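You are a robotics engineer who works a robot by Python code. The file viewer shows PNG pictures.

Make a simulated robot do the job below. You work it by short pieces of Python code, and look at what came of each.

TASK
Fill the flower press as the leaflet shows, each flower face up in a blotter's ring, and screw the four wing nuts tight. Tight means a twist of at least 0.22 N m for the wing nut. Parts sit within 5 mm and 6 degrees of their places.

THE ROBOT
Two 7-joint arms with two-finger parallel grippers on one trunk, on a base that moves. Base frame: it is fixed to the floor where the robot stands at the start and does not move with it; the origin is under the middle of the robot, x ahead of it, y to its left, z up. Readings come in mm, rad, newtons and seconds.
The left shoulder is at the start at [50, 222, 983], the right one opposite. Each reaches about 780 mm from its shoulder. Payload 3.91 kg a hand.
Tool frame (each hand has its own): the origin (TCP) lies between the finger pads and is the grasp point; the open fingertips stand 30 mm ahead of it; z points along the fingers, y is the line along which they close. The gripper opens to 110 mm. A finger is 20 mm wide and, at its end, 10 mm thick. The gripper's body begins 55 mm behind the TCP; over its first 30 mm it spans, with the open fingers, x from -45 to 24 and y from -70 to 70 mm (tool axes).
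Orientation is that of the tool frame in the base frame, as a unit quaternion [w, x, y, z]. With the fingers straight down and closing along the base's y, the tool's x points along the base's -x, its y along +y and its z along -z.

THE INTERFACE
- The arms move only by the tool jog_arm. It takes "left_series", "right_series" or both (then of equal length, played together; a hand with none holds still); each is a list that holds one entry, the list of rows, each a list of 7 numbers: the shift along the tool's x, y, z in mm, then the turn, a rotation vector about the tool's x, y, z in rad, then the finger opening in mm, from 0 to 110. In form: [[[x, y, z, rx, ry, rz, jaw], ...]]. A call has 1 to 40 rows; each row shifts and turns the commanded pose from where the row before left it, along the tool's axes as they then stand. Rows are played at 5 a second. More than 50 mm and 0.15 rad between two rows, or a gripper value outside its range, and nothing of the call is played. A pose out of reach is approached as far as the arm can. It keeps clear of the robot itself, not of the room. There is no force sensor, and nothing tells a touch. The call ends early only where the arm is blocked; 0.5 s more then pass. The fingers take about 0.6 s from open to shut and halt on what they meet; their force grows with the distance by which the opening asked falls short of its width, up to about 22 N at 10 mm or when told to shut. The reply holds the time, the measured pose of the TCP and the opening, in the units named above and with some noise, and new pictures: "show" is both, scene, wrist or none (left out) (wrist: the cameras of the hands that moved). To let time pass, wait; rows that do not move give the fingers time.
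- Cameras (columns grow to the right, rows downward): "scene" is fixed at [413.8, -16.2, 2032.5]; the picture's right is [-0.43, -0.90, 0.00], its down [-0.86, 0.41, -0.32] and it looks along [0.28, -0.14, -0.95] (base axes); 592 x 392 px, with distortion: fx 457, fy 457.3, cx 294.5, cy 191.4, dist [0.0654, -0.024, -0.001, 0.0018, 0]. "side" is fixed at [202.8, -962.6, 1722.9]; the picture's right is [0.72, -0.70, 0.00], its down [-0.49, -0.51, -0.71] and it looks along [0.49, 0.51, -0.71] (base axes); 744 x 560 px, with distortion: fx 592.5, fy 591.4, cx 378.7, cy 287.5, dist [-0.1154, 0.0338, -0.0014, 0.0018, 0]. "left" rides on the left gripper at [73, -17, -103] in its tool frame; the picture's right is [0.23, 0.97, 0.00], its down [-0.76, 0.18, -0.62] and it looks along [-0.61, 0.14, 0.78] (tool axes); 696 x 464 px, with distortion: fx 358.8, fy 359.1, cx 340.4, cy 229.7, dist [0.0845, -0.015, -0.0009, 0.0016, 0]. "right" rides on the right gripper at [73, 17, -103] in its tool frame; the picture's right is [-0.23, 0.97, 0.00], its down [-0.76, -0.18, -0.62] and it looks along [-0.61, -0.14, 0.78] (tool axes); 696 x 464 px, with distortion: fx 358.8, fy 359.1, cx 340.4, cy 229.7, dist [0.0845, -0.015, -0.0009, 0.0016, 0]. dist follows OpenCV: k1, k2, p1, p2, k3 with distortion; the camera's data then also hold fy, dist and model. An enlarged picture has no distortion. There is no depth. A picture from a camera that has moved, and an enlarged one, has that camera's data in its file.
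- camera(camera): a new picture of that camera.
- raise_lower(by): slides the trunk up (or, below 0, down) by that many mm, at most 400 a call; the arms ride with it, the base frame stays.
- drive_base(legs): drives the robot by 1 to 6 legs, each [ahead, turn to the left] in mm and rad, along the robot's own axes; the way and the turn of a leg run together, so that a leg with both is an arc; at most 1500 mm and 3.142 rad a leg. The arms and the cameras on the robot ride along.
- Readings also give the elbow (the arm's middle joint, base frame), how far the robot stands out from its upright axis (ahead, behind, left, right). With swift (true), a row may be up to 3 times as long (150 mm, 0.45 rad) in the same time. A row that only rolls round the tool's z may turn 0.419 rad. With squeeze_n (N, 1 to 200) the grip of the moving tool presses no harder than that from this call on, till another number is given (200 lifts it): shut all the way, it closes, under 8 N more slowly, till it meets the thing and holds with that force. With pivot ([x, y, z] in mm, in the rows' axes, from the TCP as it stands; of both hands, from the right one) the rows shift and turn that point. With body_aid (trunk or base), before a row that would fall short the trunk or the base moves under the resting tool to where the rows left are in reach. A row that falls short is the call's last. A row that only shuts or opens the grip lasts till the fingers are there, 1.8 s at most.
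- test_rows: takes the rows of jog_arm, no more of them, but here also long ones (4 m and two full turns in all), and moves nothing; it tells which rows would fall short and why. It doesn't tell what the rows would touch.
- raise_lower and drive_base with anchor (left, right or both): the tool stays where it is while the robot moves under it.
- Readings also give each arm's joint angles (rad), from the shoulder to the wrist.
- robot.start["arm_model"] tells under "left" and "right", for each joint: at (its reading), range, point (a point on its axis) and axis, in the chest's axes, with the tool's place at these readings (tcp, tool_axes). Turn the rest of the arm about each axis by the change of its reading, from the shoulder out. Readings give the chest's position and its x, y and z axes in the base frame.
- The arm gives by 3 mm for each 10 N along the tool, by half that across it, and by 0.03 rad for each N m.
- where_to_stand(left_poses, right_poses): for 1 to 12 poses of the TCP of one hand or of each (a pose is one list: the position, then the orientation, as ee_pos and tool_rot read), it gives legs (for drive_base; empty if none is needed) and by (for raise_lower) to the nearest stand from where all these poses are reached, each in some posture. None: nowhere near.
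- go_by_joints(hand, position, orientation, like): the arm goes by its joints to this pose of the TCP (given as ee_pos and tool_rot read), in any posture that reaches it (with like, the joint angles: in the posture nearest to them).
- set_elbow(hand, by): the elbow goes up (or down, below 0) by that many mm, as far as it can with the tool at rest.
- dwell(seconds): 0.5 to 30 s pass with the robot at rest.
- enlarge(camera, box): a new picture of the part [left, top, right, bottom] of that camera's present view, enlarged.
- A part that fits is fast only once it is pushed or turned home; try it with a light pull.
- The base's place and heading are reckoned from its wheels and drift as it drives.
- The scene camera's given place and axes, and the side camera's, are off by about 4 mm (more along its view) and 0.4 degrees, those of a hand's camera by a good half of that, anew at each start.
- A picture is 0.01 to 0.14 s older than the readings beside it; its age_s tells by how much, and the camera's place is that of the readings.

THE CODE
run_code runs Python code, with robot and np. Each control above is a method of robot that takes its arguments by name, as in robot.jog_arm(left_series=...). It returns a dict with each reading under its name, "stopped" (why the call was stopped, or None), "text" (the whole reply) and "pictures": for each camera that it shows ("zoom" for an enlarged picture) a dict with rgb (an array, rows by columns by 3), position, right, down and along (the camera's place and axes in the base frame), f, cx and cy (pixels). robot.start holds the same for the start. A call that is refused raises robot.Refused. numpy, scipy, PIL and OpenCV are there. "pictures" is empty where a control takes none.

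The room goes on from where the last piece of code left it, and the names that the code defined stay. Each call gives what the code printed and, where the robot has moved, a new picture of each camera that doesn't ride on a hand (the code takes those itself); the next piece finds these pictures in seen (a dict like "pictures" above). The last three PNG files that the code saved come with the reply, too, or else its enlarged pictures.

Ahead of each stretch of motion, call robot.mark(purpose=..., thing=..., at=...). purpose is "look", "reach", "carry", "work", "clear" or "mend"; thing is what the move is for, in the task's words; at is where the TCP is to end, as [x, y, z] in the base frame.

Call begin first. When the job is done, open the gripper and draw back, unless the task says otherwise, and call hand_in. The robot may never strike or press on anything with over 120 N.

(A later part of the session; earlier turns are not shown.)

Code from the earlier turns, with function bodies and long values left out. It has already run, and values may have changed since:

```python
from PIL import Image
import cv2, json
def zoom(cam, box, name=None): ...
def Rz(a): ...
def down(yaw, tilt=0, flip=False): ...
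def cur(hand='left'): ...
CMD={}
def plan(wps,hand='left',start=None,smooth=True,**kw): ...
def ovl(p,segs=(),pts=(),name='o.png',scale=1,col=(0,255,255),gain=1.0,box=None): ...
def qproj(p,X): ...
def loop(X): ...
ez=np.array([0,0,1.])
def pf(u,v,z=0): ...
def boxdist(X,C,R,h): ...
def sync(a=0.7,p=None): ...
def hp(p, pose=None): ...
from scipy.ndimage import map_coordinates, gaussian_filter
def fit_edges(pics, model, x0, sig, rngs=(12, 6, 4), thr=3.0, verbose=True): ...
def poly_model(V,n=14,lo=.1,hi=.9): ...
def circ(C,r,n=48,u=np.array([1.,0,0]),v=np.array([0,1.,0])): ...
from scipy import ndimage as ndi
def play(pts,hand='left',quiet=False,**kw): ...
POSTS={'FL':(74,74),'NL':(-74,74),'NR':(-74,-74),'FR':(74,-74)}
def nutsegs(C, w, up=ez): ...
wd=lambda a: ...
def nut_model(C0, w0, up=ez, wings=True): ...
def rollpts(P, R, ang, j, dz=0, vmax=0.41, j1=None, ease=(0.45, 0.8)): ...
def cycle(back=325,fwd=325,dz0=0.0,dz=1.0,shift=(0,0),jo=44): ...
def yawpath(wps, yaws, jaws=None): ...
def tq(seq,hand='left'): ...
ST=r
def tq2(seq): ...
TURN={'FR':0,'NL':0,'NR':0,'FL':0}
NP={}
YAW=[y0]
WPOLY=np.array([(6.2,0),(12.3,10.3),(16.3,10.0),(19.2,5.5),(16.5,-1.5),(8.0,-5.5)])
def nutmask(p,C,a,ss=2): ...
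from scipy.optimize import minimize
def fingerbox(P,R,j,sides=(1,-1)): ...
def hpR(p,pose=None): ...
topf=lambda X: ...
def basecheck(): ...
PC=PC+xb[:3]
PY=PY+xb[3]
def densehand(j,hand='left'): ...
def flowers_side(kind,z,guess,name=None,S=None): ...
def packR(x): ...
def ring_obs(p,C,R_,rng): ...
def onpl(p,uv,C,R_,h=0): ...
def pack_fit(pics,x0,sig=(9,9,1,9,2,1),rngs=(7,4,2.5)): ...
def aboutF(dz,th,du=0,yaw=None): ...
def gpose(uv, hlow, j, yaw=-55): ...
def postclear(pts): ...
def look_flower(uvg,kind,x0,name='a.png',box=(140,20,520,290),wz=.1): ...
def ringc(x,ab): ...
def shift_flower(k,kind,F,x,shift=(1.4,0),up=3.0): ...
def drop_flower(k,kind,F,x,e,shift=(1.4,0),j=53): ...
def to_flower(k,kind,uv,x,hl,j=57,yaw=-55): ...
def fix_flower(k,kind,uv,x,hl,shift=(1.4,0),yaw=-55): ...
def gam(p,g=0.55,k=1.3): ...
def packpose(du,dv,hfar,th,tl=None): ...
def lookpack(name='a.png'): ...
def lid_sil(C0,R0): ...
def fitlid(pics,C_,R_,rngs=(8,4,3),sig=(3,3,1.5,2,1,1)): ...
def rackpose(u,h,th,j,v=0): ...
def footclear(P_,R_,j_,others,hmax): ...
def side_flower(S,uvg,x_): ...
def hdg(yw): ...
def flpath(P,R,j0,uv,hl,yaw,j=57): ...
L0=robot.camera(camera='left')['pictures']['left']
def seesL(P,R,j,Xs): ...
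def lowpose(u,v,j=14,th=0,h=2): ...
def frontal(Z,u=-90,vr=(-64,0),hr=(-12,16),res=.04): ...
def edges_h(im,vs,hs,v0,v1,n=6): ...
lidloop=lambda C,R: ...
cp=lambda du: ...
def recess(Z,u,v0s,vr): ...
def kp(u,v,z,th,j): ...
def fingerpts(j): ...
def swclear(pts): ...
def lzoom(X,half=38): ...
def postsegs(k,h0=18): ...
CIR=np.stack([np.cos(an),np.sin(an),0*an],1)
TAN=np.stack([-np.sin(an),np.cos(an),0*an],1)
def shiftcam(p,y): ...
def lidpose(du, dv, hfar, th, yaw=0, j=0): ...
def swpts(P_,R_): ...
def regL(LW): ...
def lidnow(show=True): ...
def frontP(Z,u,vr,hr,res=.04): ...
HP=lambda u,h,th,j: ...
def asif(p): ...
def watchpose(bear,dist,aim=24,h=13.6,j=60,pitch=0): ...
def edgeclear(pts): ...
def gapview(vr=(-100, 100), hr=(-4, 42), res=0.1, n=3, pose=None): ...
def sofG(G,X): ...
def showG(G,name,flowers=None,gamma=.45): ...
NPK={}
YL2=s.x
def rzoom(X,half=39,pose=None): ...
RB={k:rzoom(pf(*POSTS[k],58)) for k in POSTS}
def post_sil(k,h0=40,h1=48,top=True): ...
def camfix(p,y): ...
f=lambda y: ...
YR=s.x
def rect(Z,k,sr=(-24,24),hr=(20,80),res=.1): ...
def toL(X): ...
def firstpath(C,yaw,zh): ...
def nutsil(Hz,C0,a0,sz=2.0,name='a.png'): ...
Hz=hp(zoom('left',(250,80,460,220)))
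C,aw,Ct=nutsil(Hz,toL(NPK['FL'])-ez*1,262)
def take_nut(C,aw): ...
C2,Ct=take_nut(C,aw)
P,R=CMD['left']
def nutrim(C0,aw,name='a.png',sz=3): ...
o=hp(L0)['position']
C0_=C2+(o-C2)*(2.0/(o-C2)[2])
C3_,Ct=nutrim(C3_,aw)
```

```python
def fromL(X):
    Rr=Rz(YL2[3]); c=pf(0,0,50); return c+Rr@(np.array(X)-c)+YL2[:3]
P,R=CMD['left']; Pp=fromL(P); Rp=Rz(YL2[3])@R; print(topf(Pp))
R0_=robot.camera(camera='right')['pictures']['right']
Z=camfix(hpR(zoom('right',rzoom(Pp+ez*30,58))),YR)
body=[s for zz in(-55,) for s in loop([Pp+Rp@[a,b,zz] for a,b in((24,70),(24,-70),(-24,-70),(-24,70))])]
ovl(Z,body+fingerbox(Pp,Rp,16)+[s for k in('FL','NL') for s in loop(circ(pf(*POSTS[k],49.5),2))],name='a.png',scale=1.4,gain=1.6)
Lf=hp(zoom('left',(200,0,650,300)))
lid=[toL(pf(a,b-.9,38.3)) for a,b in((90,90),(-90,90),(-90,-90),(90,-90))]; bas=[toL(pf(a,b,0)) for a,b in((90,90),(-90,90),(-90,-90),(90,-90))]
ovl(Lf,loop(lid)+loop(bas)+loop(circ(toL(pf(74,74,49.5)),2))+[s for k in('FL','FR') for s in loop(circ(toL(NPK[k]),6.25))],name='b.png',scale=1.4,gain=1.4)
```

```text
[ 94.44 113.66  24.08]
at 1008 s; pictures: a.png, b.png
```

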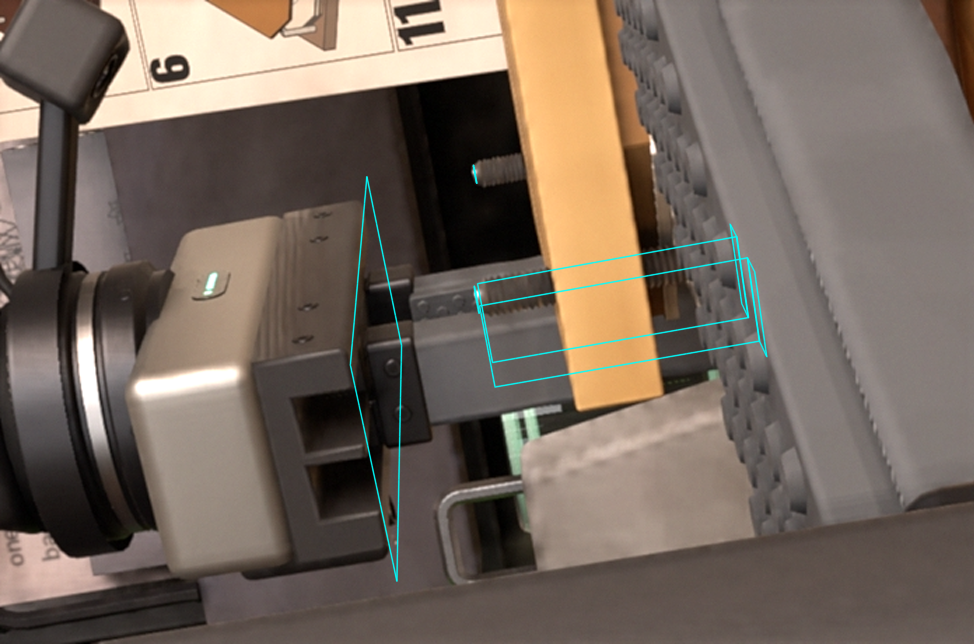

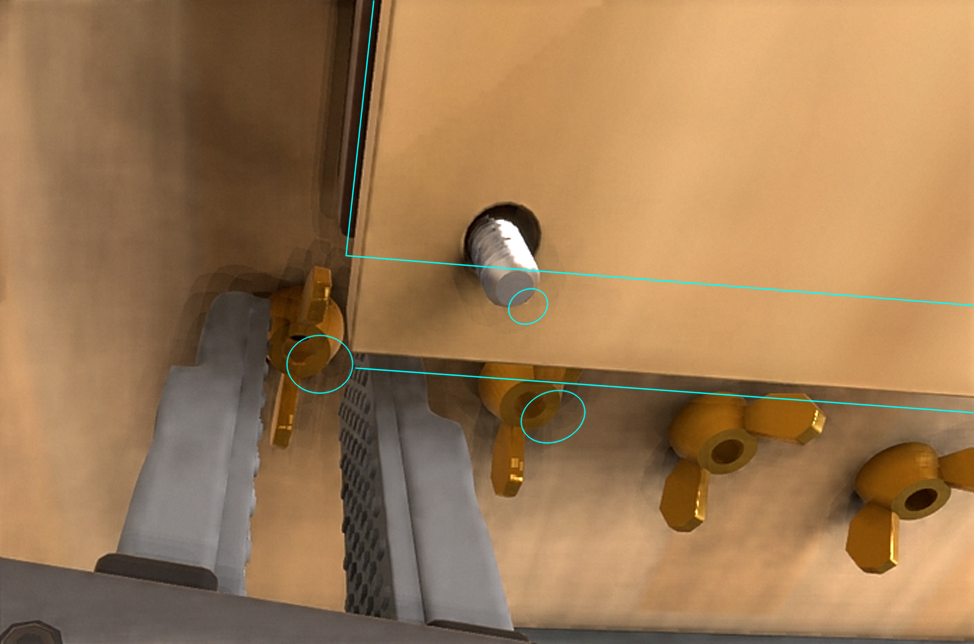

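```python
C0_=C3_+(o-C3_)*(4.3/(o-C3_)[2])
x=fit_edges([hp(zoom('left',(270,100,410,220)))],nut_model(C0_,wd(aw)),[0,0,0,0],(5,5,4,1),rngs=(5,4,3),thr=1.5); print('plain rim',R.T@(C0_+x[:3]-P))
def press_model(O):
    # lid top edges, holes' rims and post tips; O: shift of the press from toL
    def m(x,p):
        T_=lambda X:np.array([toL(q) for q in X])+O+x[:3]
        X,T=poly_model(np.array([pf(a,b-.9,38.3) for a,b in((90,90),(-90,90),(-90,-90),(90,-90))]),60,.02,.98)
        Xs=[T_(X)];Ts=[T]
        for a,b in POSTS.values(): Xs.append(T_(pf(a,b,49.6)+CIR*2)); Ts.append(TAN)
        return np.vstack(Xs),np.vstack(Ts)
    return m
Zp=hp(zoom('left',(340,60,490,180)))
x=fit_edges([Lf,Zp],press_model(np.array([.3,0,-3.2])),[0,0,0],(3,3,3),rngs=(7,4,3),thr=1.5); OL=np.array([.3,0,-3.2])+x; print(OL)
X,_=press_model(OL)(np.zeros(3),Zp); ovl(Zp,pts=X,name='a.png',scale=1.3,gain=1.2)
print('hub top by the press',toL(NPK['FL'])[2]+OL[2],'tool z',P[2]-toL(NPK['FL'])[2]-OL[2])
```

```text
fit [-0.05  1.59 -2.79  0.  ] n [48] med 0.62
plain rim [-1.79 -1.56 36.84]
fit [-0.29  0.84 -2.68] n [69, 44] med 0.38
[ 0.01  0.84 -5.88]
hub top by the press 747.8109003394364 tool z 36.6573909565171
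at 1008 s; pictures: a.png
```

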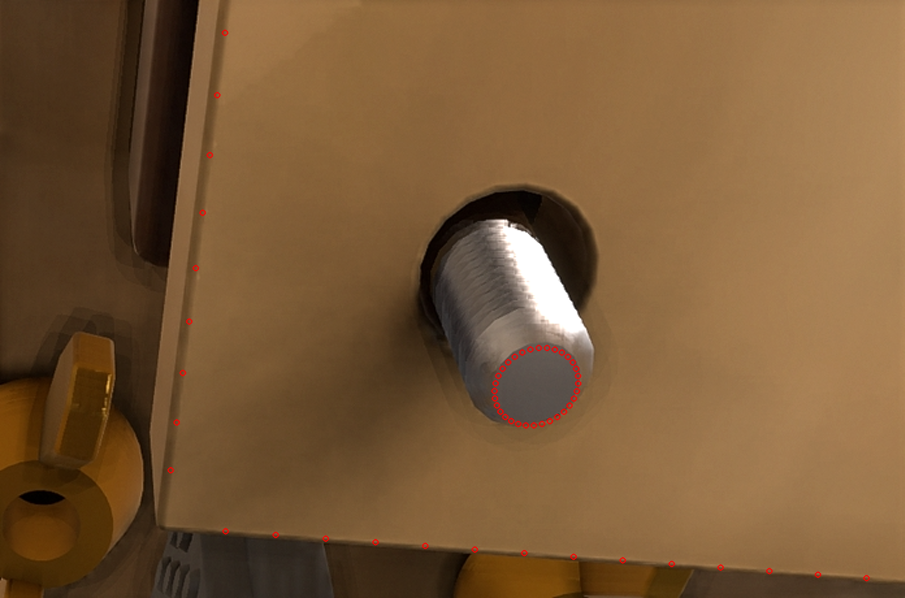

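```python
P,R=CMD['left']; P1=P+R@[-1.0,-1.1,3.6]
play([(P+(P1-P)*.6,R,16),(P1,R,16),(P1,R,0)])
def heldnut(z0=32.3,name='a.png'):
    P,R=CMD['left']; Hz=hp(zoom('left',(270,100,410,220))); C0=P+R@[0,-.1,z0]
    x=fit_edges([Hz],nut_model(C0,wd(YAW[0])),[0,0,0,0],(2,2,2,.01),rngs=(12,6,4,3),thr=1.5); Ct=R.T@(C0+x[:3]-P); print('held nut in tool',Ct)
    if name: ovl(Hz,nutsegs(C0+x[:3],wd(YAW[0])),name=name,gain=1.6,scale=1.3)
    return Ct
NT=heldnut()
```

```text
t=1009.5 P [ 783.4 -458.5  782.1] dP [-0.54 -0.79  1.23] dR [ 0.16 -0.01 -0.13] jaw 2.7 q [ 1.5   2.05 -1.88  1.55  1.61 -1.21  2.76] elb [ 694. -203. 1072.] chest z 1071.0
fit [ 1.21  1.65 -3.26  0.  ] n [21] med 0.8
held nut in tool [-1.77 -1.12 35.56]
at 1010 s; pictures: scene, side, a.png
```

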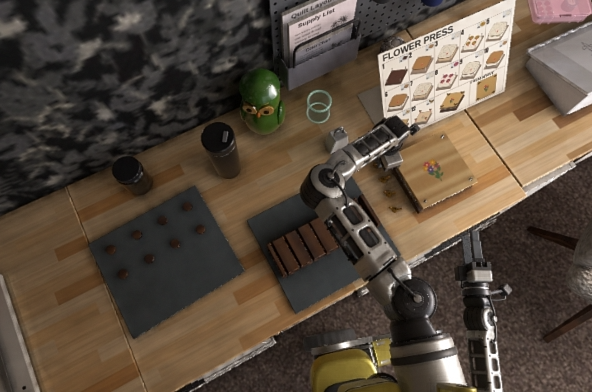

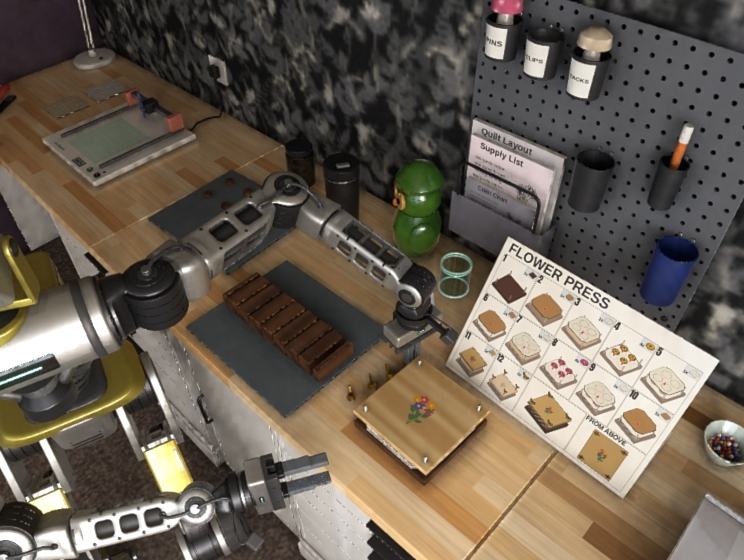

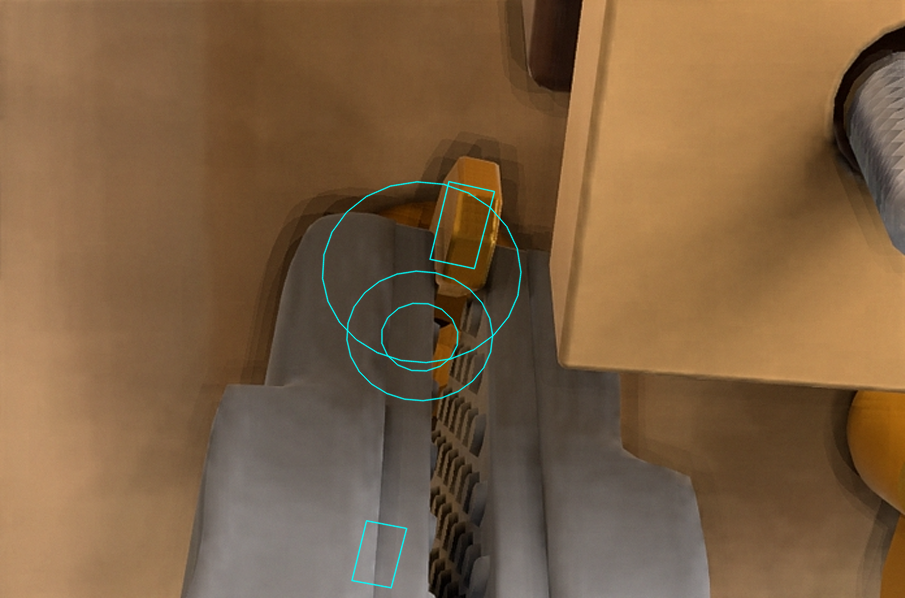

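```python
TLp={k:toL(pf(*POSTS[k],49.5))+[0,0.5,-4.2] for k in POSTS}
def regR(box=None):
    # the right camera, tied anew to the press by the lid-free parts of the picture (leaflet)
    return YR
def see_nut_R(k,hexp,name='b.png',sexp=0):
    # nut base: sideways place and height against the post, from the right camera
    Z=camfix(hpR(zoom('right',rzoom(pf(*POSTS[k],(hexp+52)/2+3)))),YR); im,ss,hs=rect(Z,k,(-24,24),(20,100))
    xp=fit_edges([Z],post_sil(k,40,min(48,hexp-1.5),top=hexp>51),[0,0,0],(2,2,.1),rngs=(6,4),thr=1.5,verbose=False) if hexp>42.5 else np.zeros(3)
    def m(x,p):
        B=pf(*POSTS[k],0); d=(B-p['position'])*[1,1,0]; d/=np.linalg.norm(d); e=np.cross(ez,d); B=B+e*x[0]+ez*(hexp+x[1])
        t=np.linspace(.8,4.5,8); X=[B+s*e*(CONE(h)+x[2])+ez*h for s in(-1,1) for h in t]; T=[ez-s*e*.1 for s in(-1,1) for h in t]
        w=np.r_[np.linspace(-7.5,-4,6),np.linspace(4,7.5,6)]; dz=-9*max(0,(hexp-p['position'][2]+PC[2]))/np.linalg.norm(B-p['position'])*.6
        X+=[B+e*s+ez*dz for s in w]; T+=[e]*12
        return np.array(X),np.array(T)
    x=fit_edges([Z],m,[sexp,0,0],(3,3,.2),rngs=(16,8,4),thr=1.5,verbose=False)
    o=np.ascontiguousarray(np.clip(255*(im/255.)**.7,0,255).astype(np.uint8)); B=pf(*POSTS[k],0); d=(B-Z['position'])*[1,1,0]; d/=np.linalg.norm(d); e=np.cross(ez,d)
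    for X in np.vstack([m(x,Z)[0],post_sil(k)(xp,Z)[0]]): cv2.circle(o,(int(round((24-(X-B)@e)*10)),int(round((100-(X-B)[2])*10))),1,(0,255,255),-1)
    if name: Image.fromarray(o).save(name)
    print(k,'right camera: post',xp.round(2),'nut',x.round(2),'=> nut off post sideways',round(x[0]-xp[0],2),'base above tip',round(hexp+x[1]-49.5-xp[1],2))
    return x[0]-xp[0],hexp+x[1]-xp[1],e
CONE=lambda h:8.9-2.65*(h/11.5)**1.6
def see_tip_L(k,name='a.png'):
    Hz=hp(zoom('left',(275,60,425,160))); X0=TLp[k]
    x=fit_edges([Hz],lambda x,p:(X0+[x[0],x[1],0]+CIR*2,TAN),[0,0,0],(2,2,1),rngs=(14,7,4),thr=1.5,verbose=False); X1=X0+[x[0],x[1],0]
    P,R=CMD['left']; print('tip',X1,'in tool',R.T@(X1-P)); ovl(Hz,loop(X1+CIR*2),name=name,gain=1.4); return X1,Hz
P,R=CMD['left']; k='FL'; Ph=TLp[k]+ez*(44+25)
pts=plan([(P+ez*30,R,0),(P+ez*64,R,0),(np.array([*(P+(Ph-P)*.5)[:2],Ph[2]-3]),R,0),(Ph,R,0)],v=28,acc=9); print(len(pts),tq(pts))
robot.mark(purpose='mend',thing='wing nut',at=[float(v) for v in TLp[k]+ez*37])
play(pts); sync(0.5)
X1,Hz=see_tip_L(k); ds,hn,e=see_nut_R(k,74.5)
```

```text
7 every row is in reach
t=1011.3 P [ 762.3 -499.   874.8] dP [-1.25 -0.64  0.11] dR [ 0.16 -0.01 -0.13] jaw 2.7 q [ 1.43  2.   -1.51  1.59  1.63 -1.51  2.85] elb [ 694. -221. 1083.] chest z 1067.5
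sync [-0.57 -0.96 -0.29] [ 0.2   0.09 -0.11]
tip [ 763.78 -498.18  805.69] in tool [-0.61 -0.5  68.85]
FL right camera: post [0.29 0.44 0.09] nut [ 2.64 -1.78 -0.04] => nut off post sideways 2.35 base above tip 22.78
at 1011 s; pictures: scene, side, a.png, b.png
```

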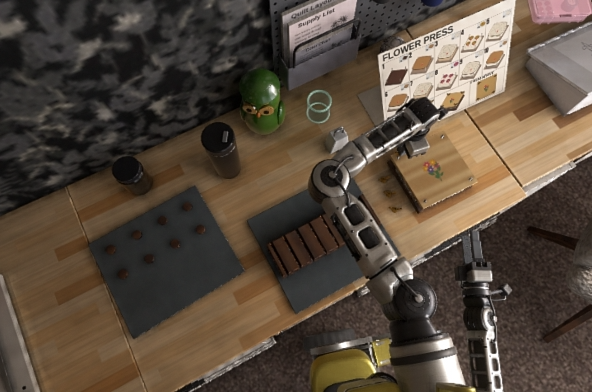

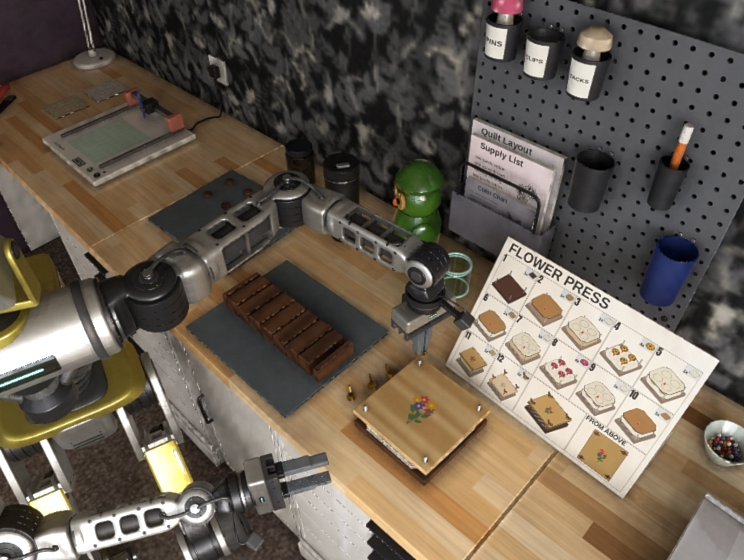

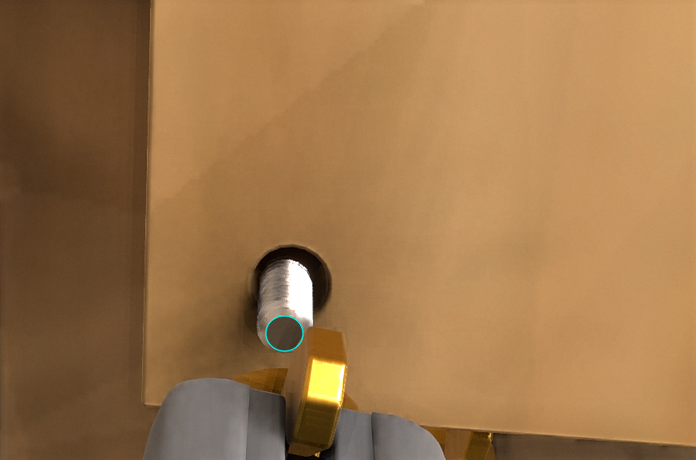

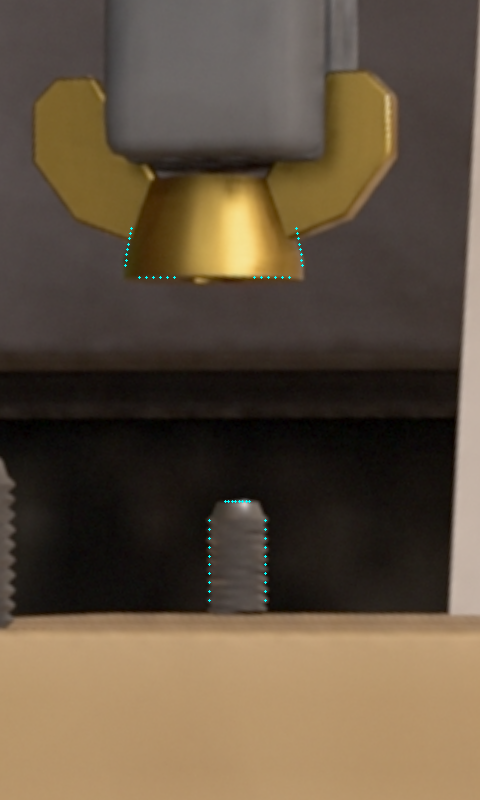

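```python
def lid_edges_L(k,zt,name=None):
    # place of post k's tip in the left arm's frame, from the lid's edges; zt: the tip's height in that frame
    P,R=CMD['left']; Hz=hp(zoom('left',(170,0,620,300))); a,b=POSTS[k]; T0=np.array([*TLp[k][:2],zt]); Rl=Rz(PY-YL2[3]+.09)
    X,T=poly_model(np.array([T0+Rl@[u-a,v-.9-b,38.4-49.5] for u,v in((90,90),(-90,90),(-90,-90),(90,-90))]),90,.012,.988)
    o=R.T@(Hz['position']-P); Xt=(X-P)@R; hid=np.linalg.norm(X-T0,axis=1)>75
    for zc,lo,hi,hy in((-55,-60,28,75),(43,-14,14,12),(25,-23,23,5),(31,-14,14,15),(5,-14,14,20),(-25,-14,14,22),(-50,-14,14,26)):
        Y=o+(Xt-o)*((zc-o[2])/(Xt[:,2]-o[2]))[:,None]; hid|=(Y[:,0]>lo)&(Y[:,0]<hi)&(np.abs(Y[:,1])<hy)
    m=lambda x,p:(X[~hid]+[x[0],x[1],0],T[~hid]); x=fit_edges([Hz],m,[0,0],(3,3),rngs=(10,5,3),thr=1.5,verbose=False)
    if name: ovl(Hz,pts=m(x,Hz)[0],name=name,gain=1.3)
    return T0+[x[0],x[1],0]
def hover_fix(k,X1,Hz,ds,hn,e):
    P,R=CMD['left']; zt=P[2]-43.3-(hn-49.5); o=Hz['position']; Xt=o+(X1-o)*((zt-o[2])/(X1-o)[2]); TLp[k]=Xt.copy()
    EO[k]=Xt-lid_edges_L(k,zt); t=R.T@(Xt-P); eL=Rz(-YL2[3])@e
    d=np.linalg.solve(np.array([eL[:2],R[:2,1]]),[-ds,t[1]+.1]); d=np.array([*d,0]); NTx=(R.T@(Xt-d-P))[0]
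    print('tip in tool',t.round(2),'move',d.round(2),'nut x in tool',round(NTx,2),'edge offset',EO[k].round(2)); return d,NTx
def near_fix(k,ds,hn,e):
    P,R=CMD['left']; zt=P[2]-43.3-(hn-49.5); Xt=lid_edges_L(k,zt,'a.png')+EO[k]; TLp[k]=Xt.copy(); t=R.T@(Xt-P); eL=Rz(-YL2[3])@e
    d=np.linalg.solve(np.array([eL[:2],R[:2,1]]),[-ds,t[1]+.1]); d=np.array([*d,0]); NTx=(R.T@(Xt-d-P))[0]
    print('tip in tool',t.round(2),'move',d.round(2),'nut x in tool',round(NTx,2)); return d,NTx
EO={}
d,NTx=hover_fix(k,X1,Hz,ds,hn,e)
P,R=CMD['left']; gap=hn-49.5
play(plan([(P+d*.9-ez*gap*.45,R,0),(P+d-ez*(gap-2.2),R,0)],v=9,acc=4))
ds,hn,e=see_nut_R(k,51.9); d,NTx=near_fix(k,ds,hn,e)
```

```text
tip in tool [ 0.59 -0.74 66.07] move [ 0.38 -2.31  0.  ] nut x in tool -1.66 edge offset [0.56 0.11 0.  ]
t=1012.6 P [ 763.5 -500.9  852.9] dP [-0.14  0.26 -1.07] dR [-0.01  0.03 -0.08] jaw 2.7 q [ 1.42  1.99 -1.57  1.58  1.63 -1.44  2.85] elb [ 694. -223. 1084.] chest z 1067.5
FL right camera: post [0.27 0.36 0.08] nut [0.12 0.02 0.24] => nut off post sideways -0.15 base above tip 2.05
tip in tool [-1.89 -0.44 45.36] move [0.37 0.2  0.  ] nut x in tool -1.65
at 1013 s; pictures: scene, side, b.png, a.png
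```

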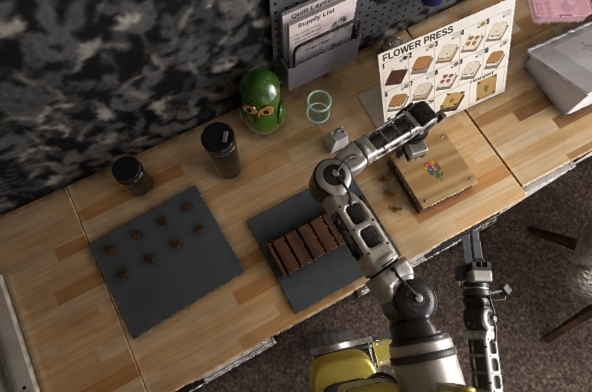

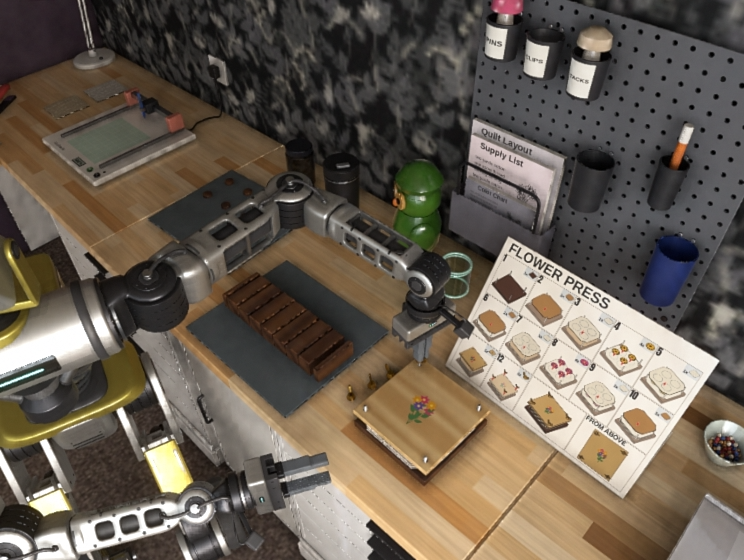

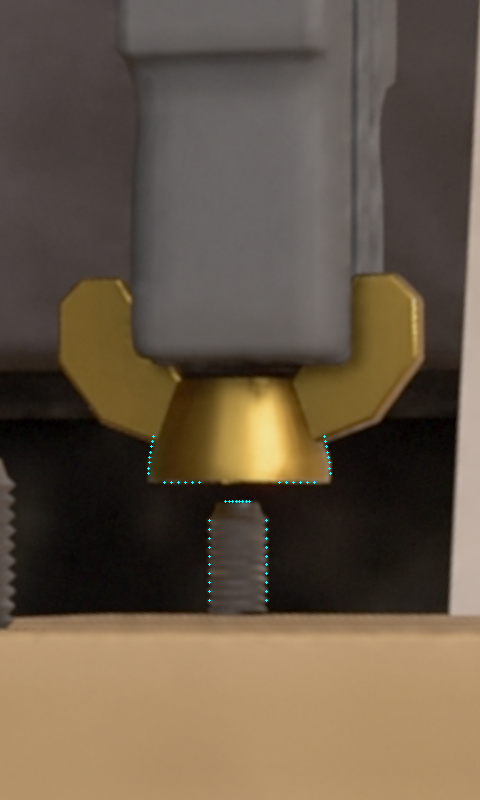

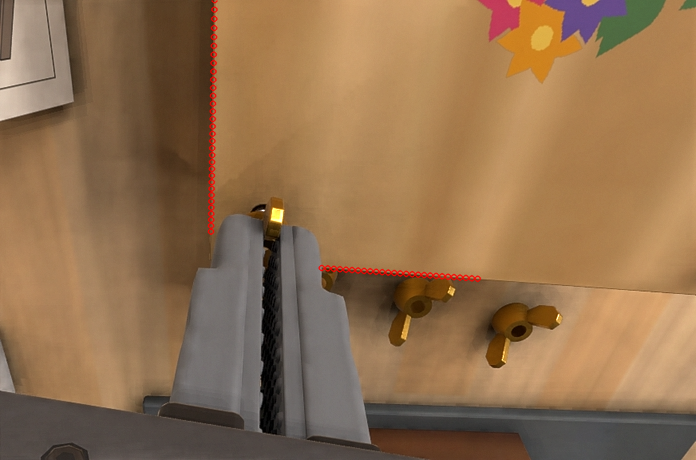

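```python
P,R=CMD['left']; gap=hn-49.5
play([(P+d*.8-ez*1.2,R,0),(P+d-ez*3.2,R,0),(P+d-ez*5.6,R,0),(P+d-ez*7.6,R,0),(P+d-ez*(gap+6.7),R,0)])
ds,hn,e=see_nut_R(k,43.2)
```

```text
t=1013.9 P [ 764.3 -501.1  845.7] dP [ 0.29 -0.15  0.48] dR [-0.01  0.03 -0.08] jaw 2.7 q [ 1.42  1.98 -1.6   1.58  1.63 -1.41  2.85] elb [ 696. -226. 1084.] chest z 1067.5
FL right camera: post [0.44 0.   0.03] nut [ 0.44 -0.4   0.23] => nut off post sideways -0.01 base above tip -6.7
at 1014 s; pictures: scene, side, b.png
```

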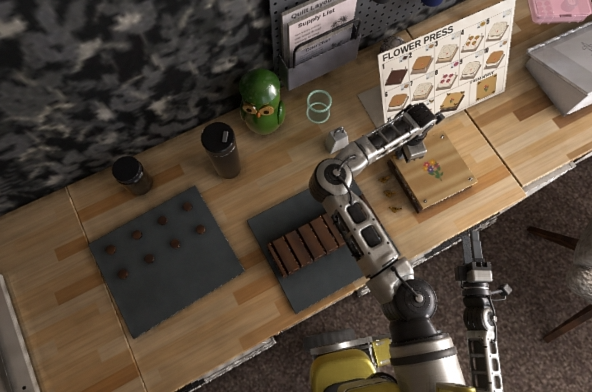

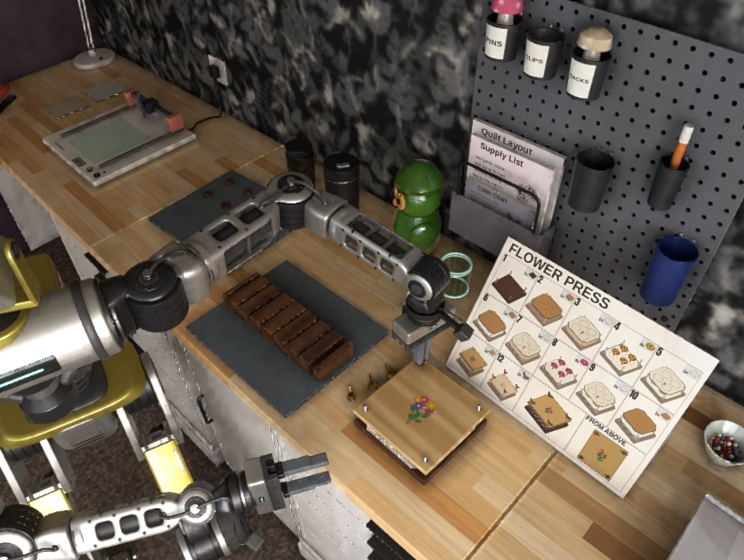

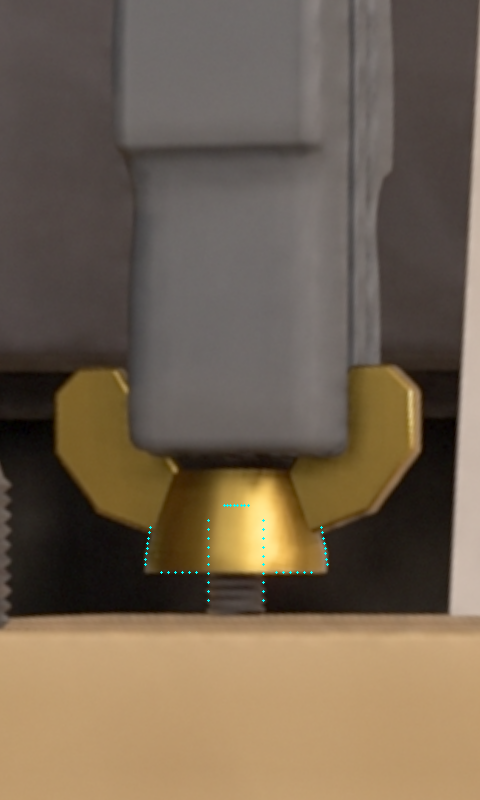

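```python
def stroke_piv(deg,nx,dz):
    P,R=CMD['left']; piv=np.array([nx,-.1,0]); N=P+R@piv
    return [(N+(p-P)-r@piv,r,j) for p,r,j in rollpts(P,R,np.radians(deg),0,dz=dz)],N
def playroll(pts,**kw):
    try: return play(pts,**kw)
    except robot.Refused as e:
        print('refused:',str(e)[:120]); return play(pts,swift=True,**kw)
def gapR(k,gexp,name='b.png',n=1):
    out=[]
    for i in range(n):
        Z=camfix(hpR(zoom('right',RB[k])),YR); im,ss,hs=rect(Z,k,(-16,16),(22,56),res=.04)
        lin=(im/255.)**2.2; m=(np.abs(ss)>4.2)&(np.abs(ss)<7.2); pr=gaussian_filter(lin[:,m].mean(1),(2,0)); g=np.linalg.norm(np.gradient(pr,axis=0),axis=1)/(pr.sum(1)**.3)
        pk=[i for i in range(3,len(g)-3) if g[i]==g[max(0,i-6):i+7].max() and 24<hs[i]<46]; pk=sorted(sorted(pk,key=lambda i:-g[i])[:5])
        sub=lambda i:hs[i]-.04*0.5*(g[i-1]-g[i+1])/(g[i-1]-2*g[i]+g[i+1])
        out.append([(round(float(sub(i)),2),round(float(g[i]*1000),1)) for i in pk]); print(k,TURN[k],out[-1])
    if name: Image.fromarray(np.clip(255*(im/255.)**.7,0,255).astype(np.uint8)).save(name)
    return out
TURN={k:0. for k in POSTS}; GL=[]
pts,N=stroke_piv(322,NTx,0.9); print(tq2(pts)); NP[k]=N*[1,1,0]
playroll(pts); YAW[0]-=322; TURN[k]+=322
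gapR(k,3.4,'a.png'); basecheck()
P,R=CMD['left']; sh=(NP[k]-P)[:2]
pts=cycle(shift=sh,dz0=-0.4); print(tq2(pts)); playroll(pts); TURN[k]+=360
gapR(k,2.4,'b.png')
```

```text
every row is in reach
t=1017.7 P [ 765.7 -500.6  844.5] dP [0.62 0.19 0.18] dR [-0.1  -0.04 -0.15] jaw 2.7 q [ 1.48  1.98 -1.64  1.57  1.61 -1.42 -2.77] elb [ 695. -226. 1075.] chest z 1068.7
FL 322.0 [(43.06, 6.3), (41.97, 25.4), (38.59, 33.4), (37.58, 8.5), (36.84, 19.8)]
base shift px (array([-1.93,  0.06]), 0.63)
every row is in reach
t=1025.7 P [ 763.4 -498.1  843.6] dP [-0.9   1.23 -0.12] dR [-0.   -0.1  -0.25] jaw 2.7 q [ 1.46  1.99 -1.62  1.59  1.61 -1.42 -2.77] elb [ 694. -220. 1079.] chest z 1065.2
FL 682.0 [(40.53, 23.6), (39.01, 31.0), (38.12, 8.3), (37.5, 17.5), (36.66, 2.6)]
at 1026 s; pictures: scene, side, a.png, b.png
```

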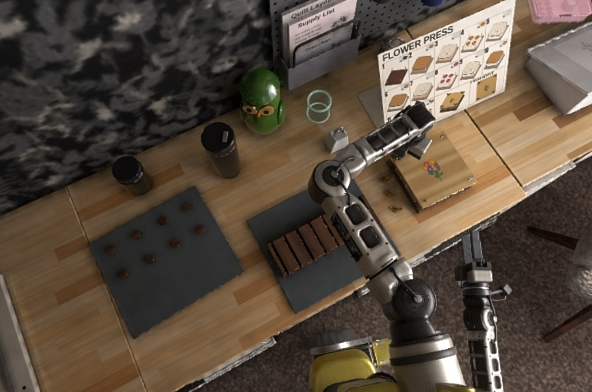

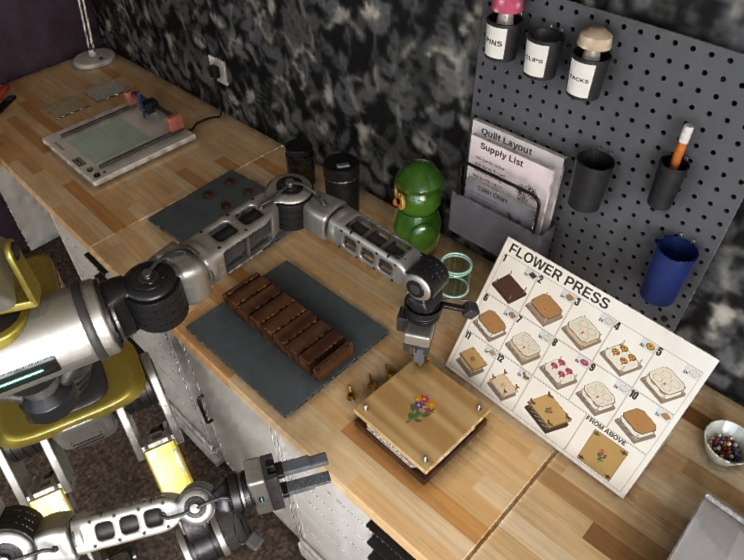

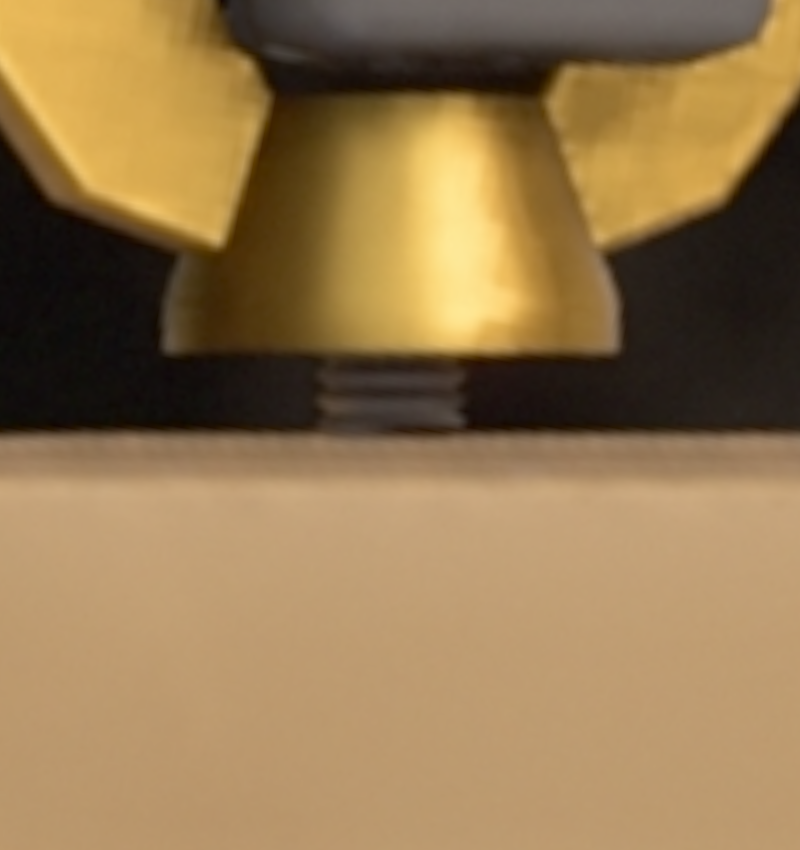

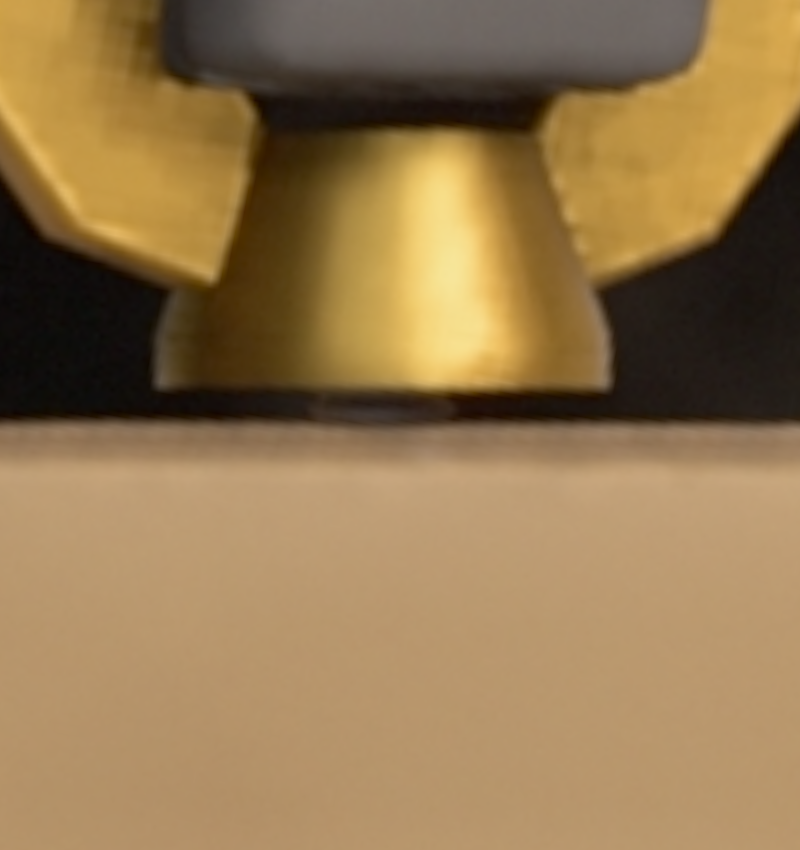

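```python
pts=cycle(fwd=0,dz0=0.7)[:-1]; print(tq2(pts)); playroll(pts); YAW[0]+=325
gapR(k,1.5,'a.png')
P,R=CMD['left']; pts=[(P,R,0)]+rollpts(P,R,np.radians(145),0,dz=0.5); playroll(pts); YAW[0]-=145; TURN[k]+=180
gapR(k,1.0,'b.png',n=2)
```

```text
every row is in reach
t=1029.7 P [ 764.6 -497.5  843.2] dP [0.3  1.83 0.18] dR [-0.01  0.36  0.01] jaw 44.1 q [ 1.43  1.99 -1.61  1.58  1.63 -1.41  2.9 ] elb [ 692. -226. 1080.] chest z 1065.4
FL 682.0 [(40.55, 21.0), (39.01, 28.7), (38.1, 7.6), (37.45, 16.4), (36.63, 3.9)]
t=1032.4 P [ 764.5 -496.7  841.7] dP [ 0.2   2.62 -0.82] dR [ 0.1  -0.15 -0.25] jaw 2.5 q [ 1.45  1.99 -1.62  1.59  1.62 -1.42  0.37] elb [ 695. -222. 1079.] chest z 1065.4
FL 862.0 [(40.01, 24.6), (39.01, 30.1), (38.1, 8.7), (37.45, 18.0), (36.66, 4.3)]
FL 862.0 [(40.01, 23.8), (39.01, 29.3), (38.11, 8.6), (37.45, 17.2), (36.66, 4.3)]
at 1032 s; pictures: scene, side, a.png, b.png
```

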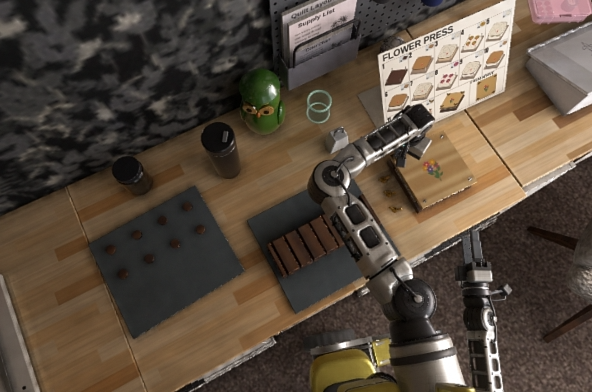

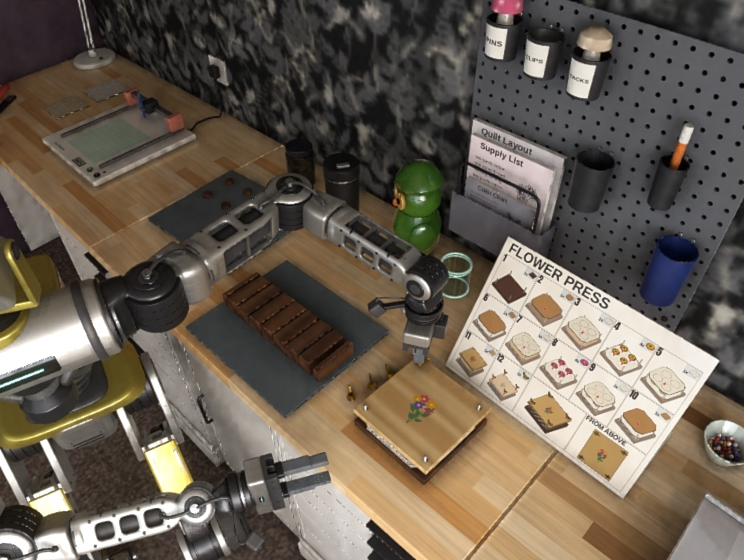

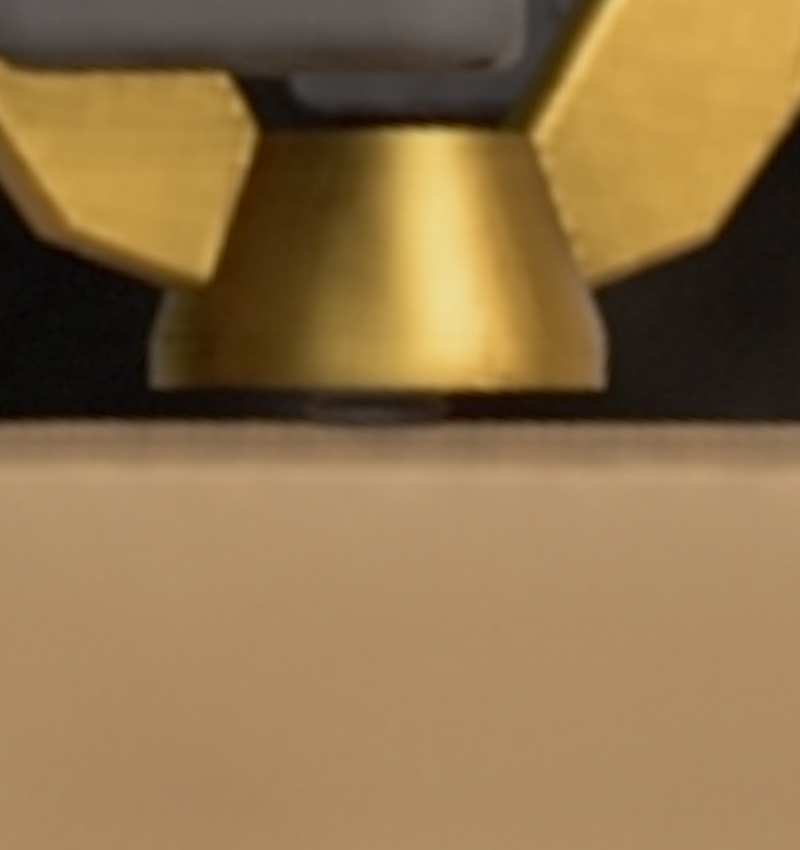

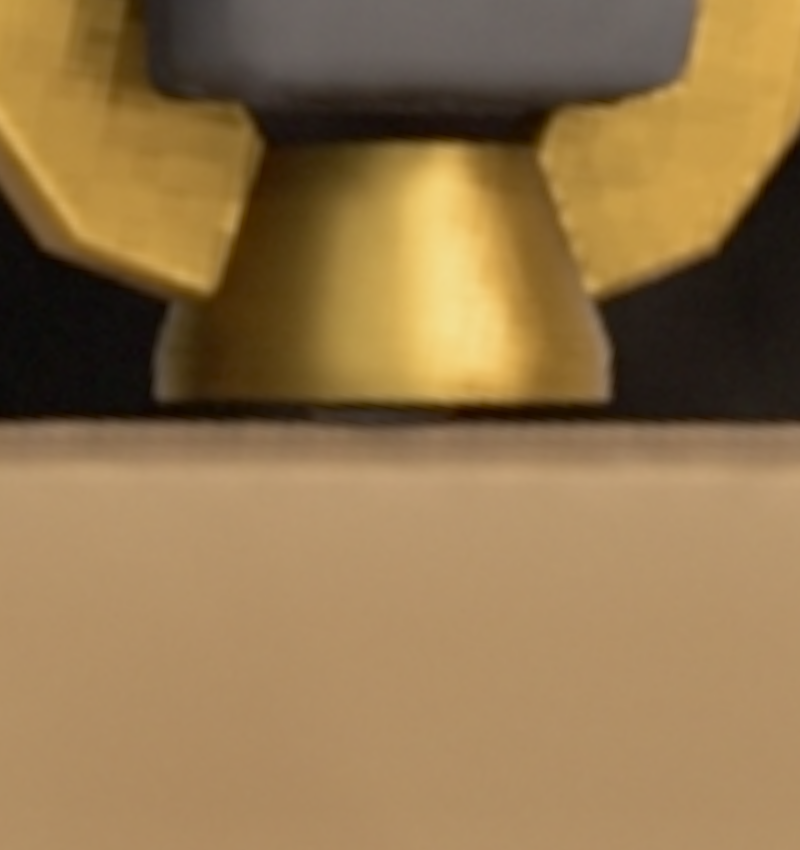

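```python
P,R=CMD['left']; playroll(rollpts(P,R,np.radians(180),0,dz=0.5)); YAW[0]-=180; TURN[k]+=180
gapR(k,.5,'c.png',n=2)
STATE={}
def leave_to(k,C,yaw,zh=812.,zc=866.):
    P,R=CMD['left']; y0=YAW[0]; STATE[k]=dict(P=P.copy(),yaw=y0,turn=TURN[k],q7=ST['left_joint angles'][6])
    first=[(P,R,20),(P+ez*6,R,20),(P+ez*15,R,20)]; P1=first[-1][0]; Ph=np.array([C[0],C[1],zh]); d=(Ph-P1)*[1,1,0]; z=lambda q,h:np.array([q[0],q[1],h])
    wps=[z(P1+d*.12,zc-3),z(P1+d*.45,zc),z(P1+d*.8,zc-2),z(P1+d*.98,zc-16),Ph]
    pts=first+plan(yawpath(wps,[y0+(yaw-y0)*f for f in(.18,.42,.66,.86,1)],[18,18,16,16,16]),start=first[-1],v=42,w=.39,acc=16)
    return pts
def nutclear(pts,ks):
    best=99
    for P_,R_,j_ in pts:
        X=P_+np.vstack([fingerpts(j_),densehand(j_)])@R_.T
        for k in ks: best=min(best,np.hypot(np.maximum(np.linalg.norm((X-TLp[k])[:,:2],axis=1)-19.5,0),np.maximum(X[:,2]-TLp[k][2]-12.5,0)).min())
        best=min(best,boxdist(X,toL(pf(0,0,20))-ez*4,Rz(PY+.77),[90,90,19]).min())
    return round(float(best),1)
NC={kk:toL(NPK[kk])*[1,1,0]+[2,0.5,749] for kk in NPK}
pts=leave_to(k,NC['FR'],262.5); print(len(pts),tq2(pts),nutclear(pts[3:],['FL']))
robot.mark(purpose='mend',thing='wing nut',at=[float(v) for v in NC['FR']+[0,0,32]])
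playroll(pts); YAW[0]=262.5; sync(.6)
Hz=hp(zoom('left',(250,80,460,220))); C,aw,Ct=nutsil(Hz,NC['FR'],262.5,sz=.3)
gapR(k,.5,'b.png')
```

```text
t=1034.8 P [ 765.5 -498.8  842.2] dP [1.2  0.52 0.18] dR [-0.26 -0.09 -0.35] jaw 2.5 q [ 1.5   1.99 -1.66  1.58  1.6  -1.42 -2.78] elb [ 696. -221. 1073.] chest z 1069.1
FL 1042.0 [(41.85, 2.5), (39.64, 22.7), (39.1, 29.6), (38.23, 7.9), (37.61, 18.2)]
FL 1042.0 [(39.64, 24.2), (39.1, 31.3), (38.23, 8.4), (37.61, 19.1), (36.78, 2.8)]
20 every row is in reach 5.9
refused: row 5 steps farther than a row can; nothing moved
t=1039.8 P [ 736.1 -449.   809.8] dP [ 1.25  1.71 -2.2 ] dR [ 0.06 -0.25 -0.2 ] jaw 15.3 q [ 1.45  2.15 -1.74  1.81  1.57 -1.29  2.9 ] elb [ 686. -177. 1079.] chest z 1064.4
sync [ 1.11  1.72 -2.21] [ 0.04 -0.14 -0.16]
nut [ 734.62 -450.08  748.95] wing 262.2 in tool [ 0.55  0.92 61.73] cost 1555
FL 1042.0 [(42.11, 2.4), (39.88, 23.8), (39.34, 35.3), (37.93, 18.4), (37.12, 5.0)]
at 1040 s; pictures: scene, side, c.png, a.png, b.png
```

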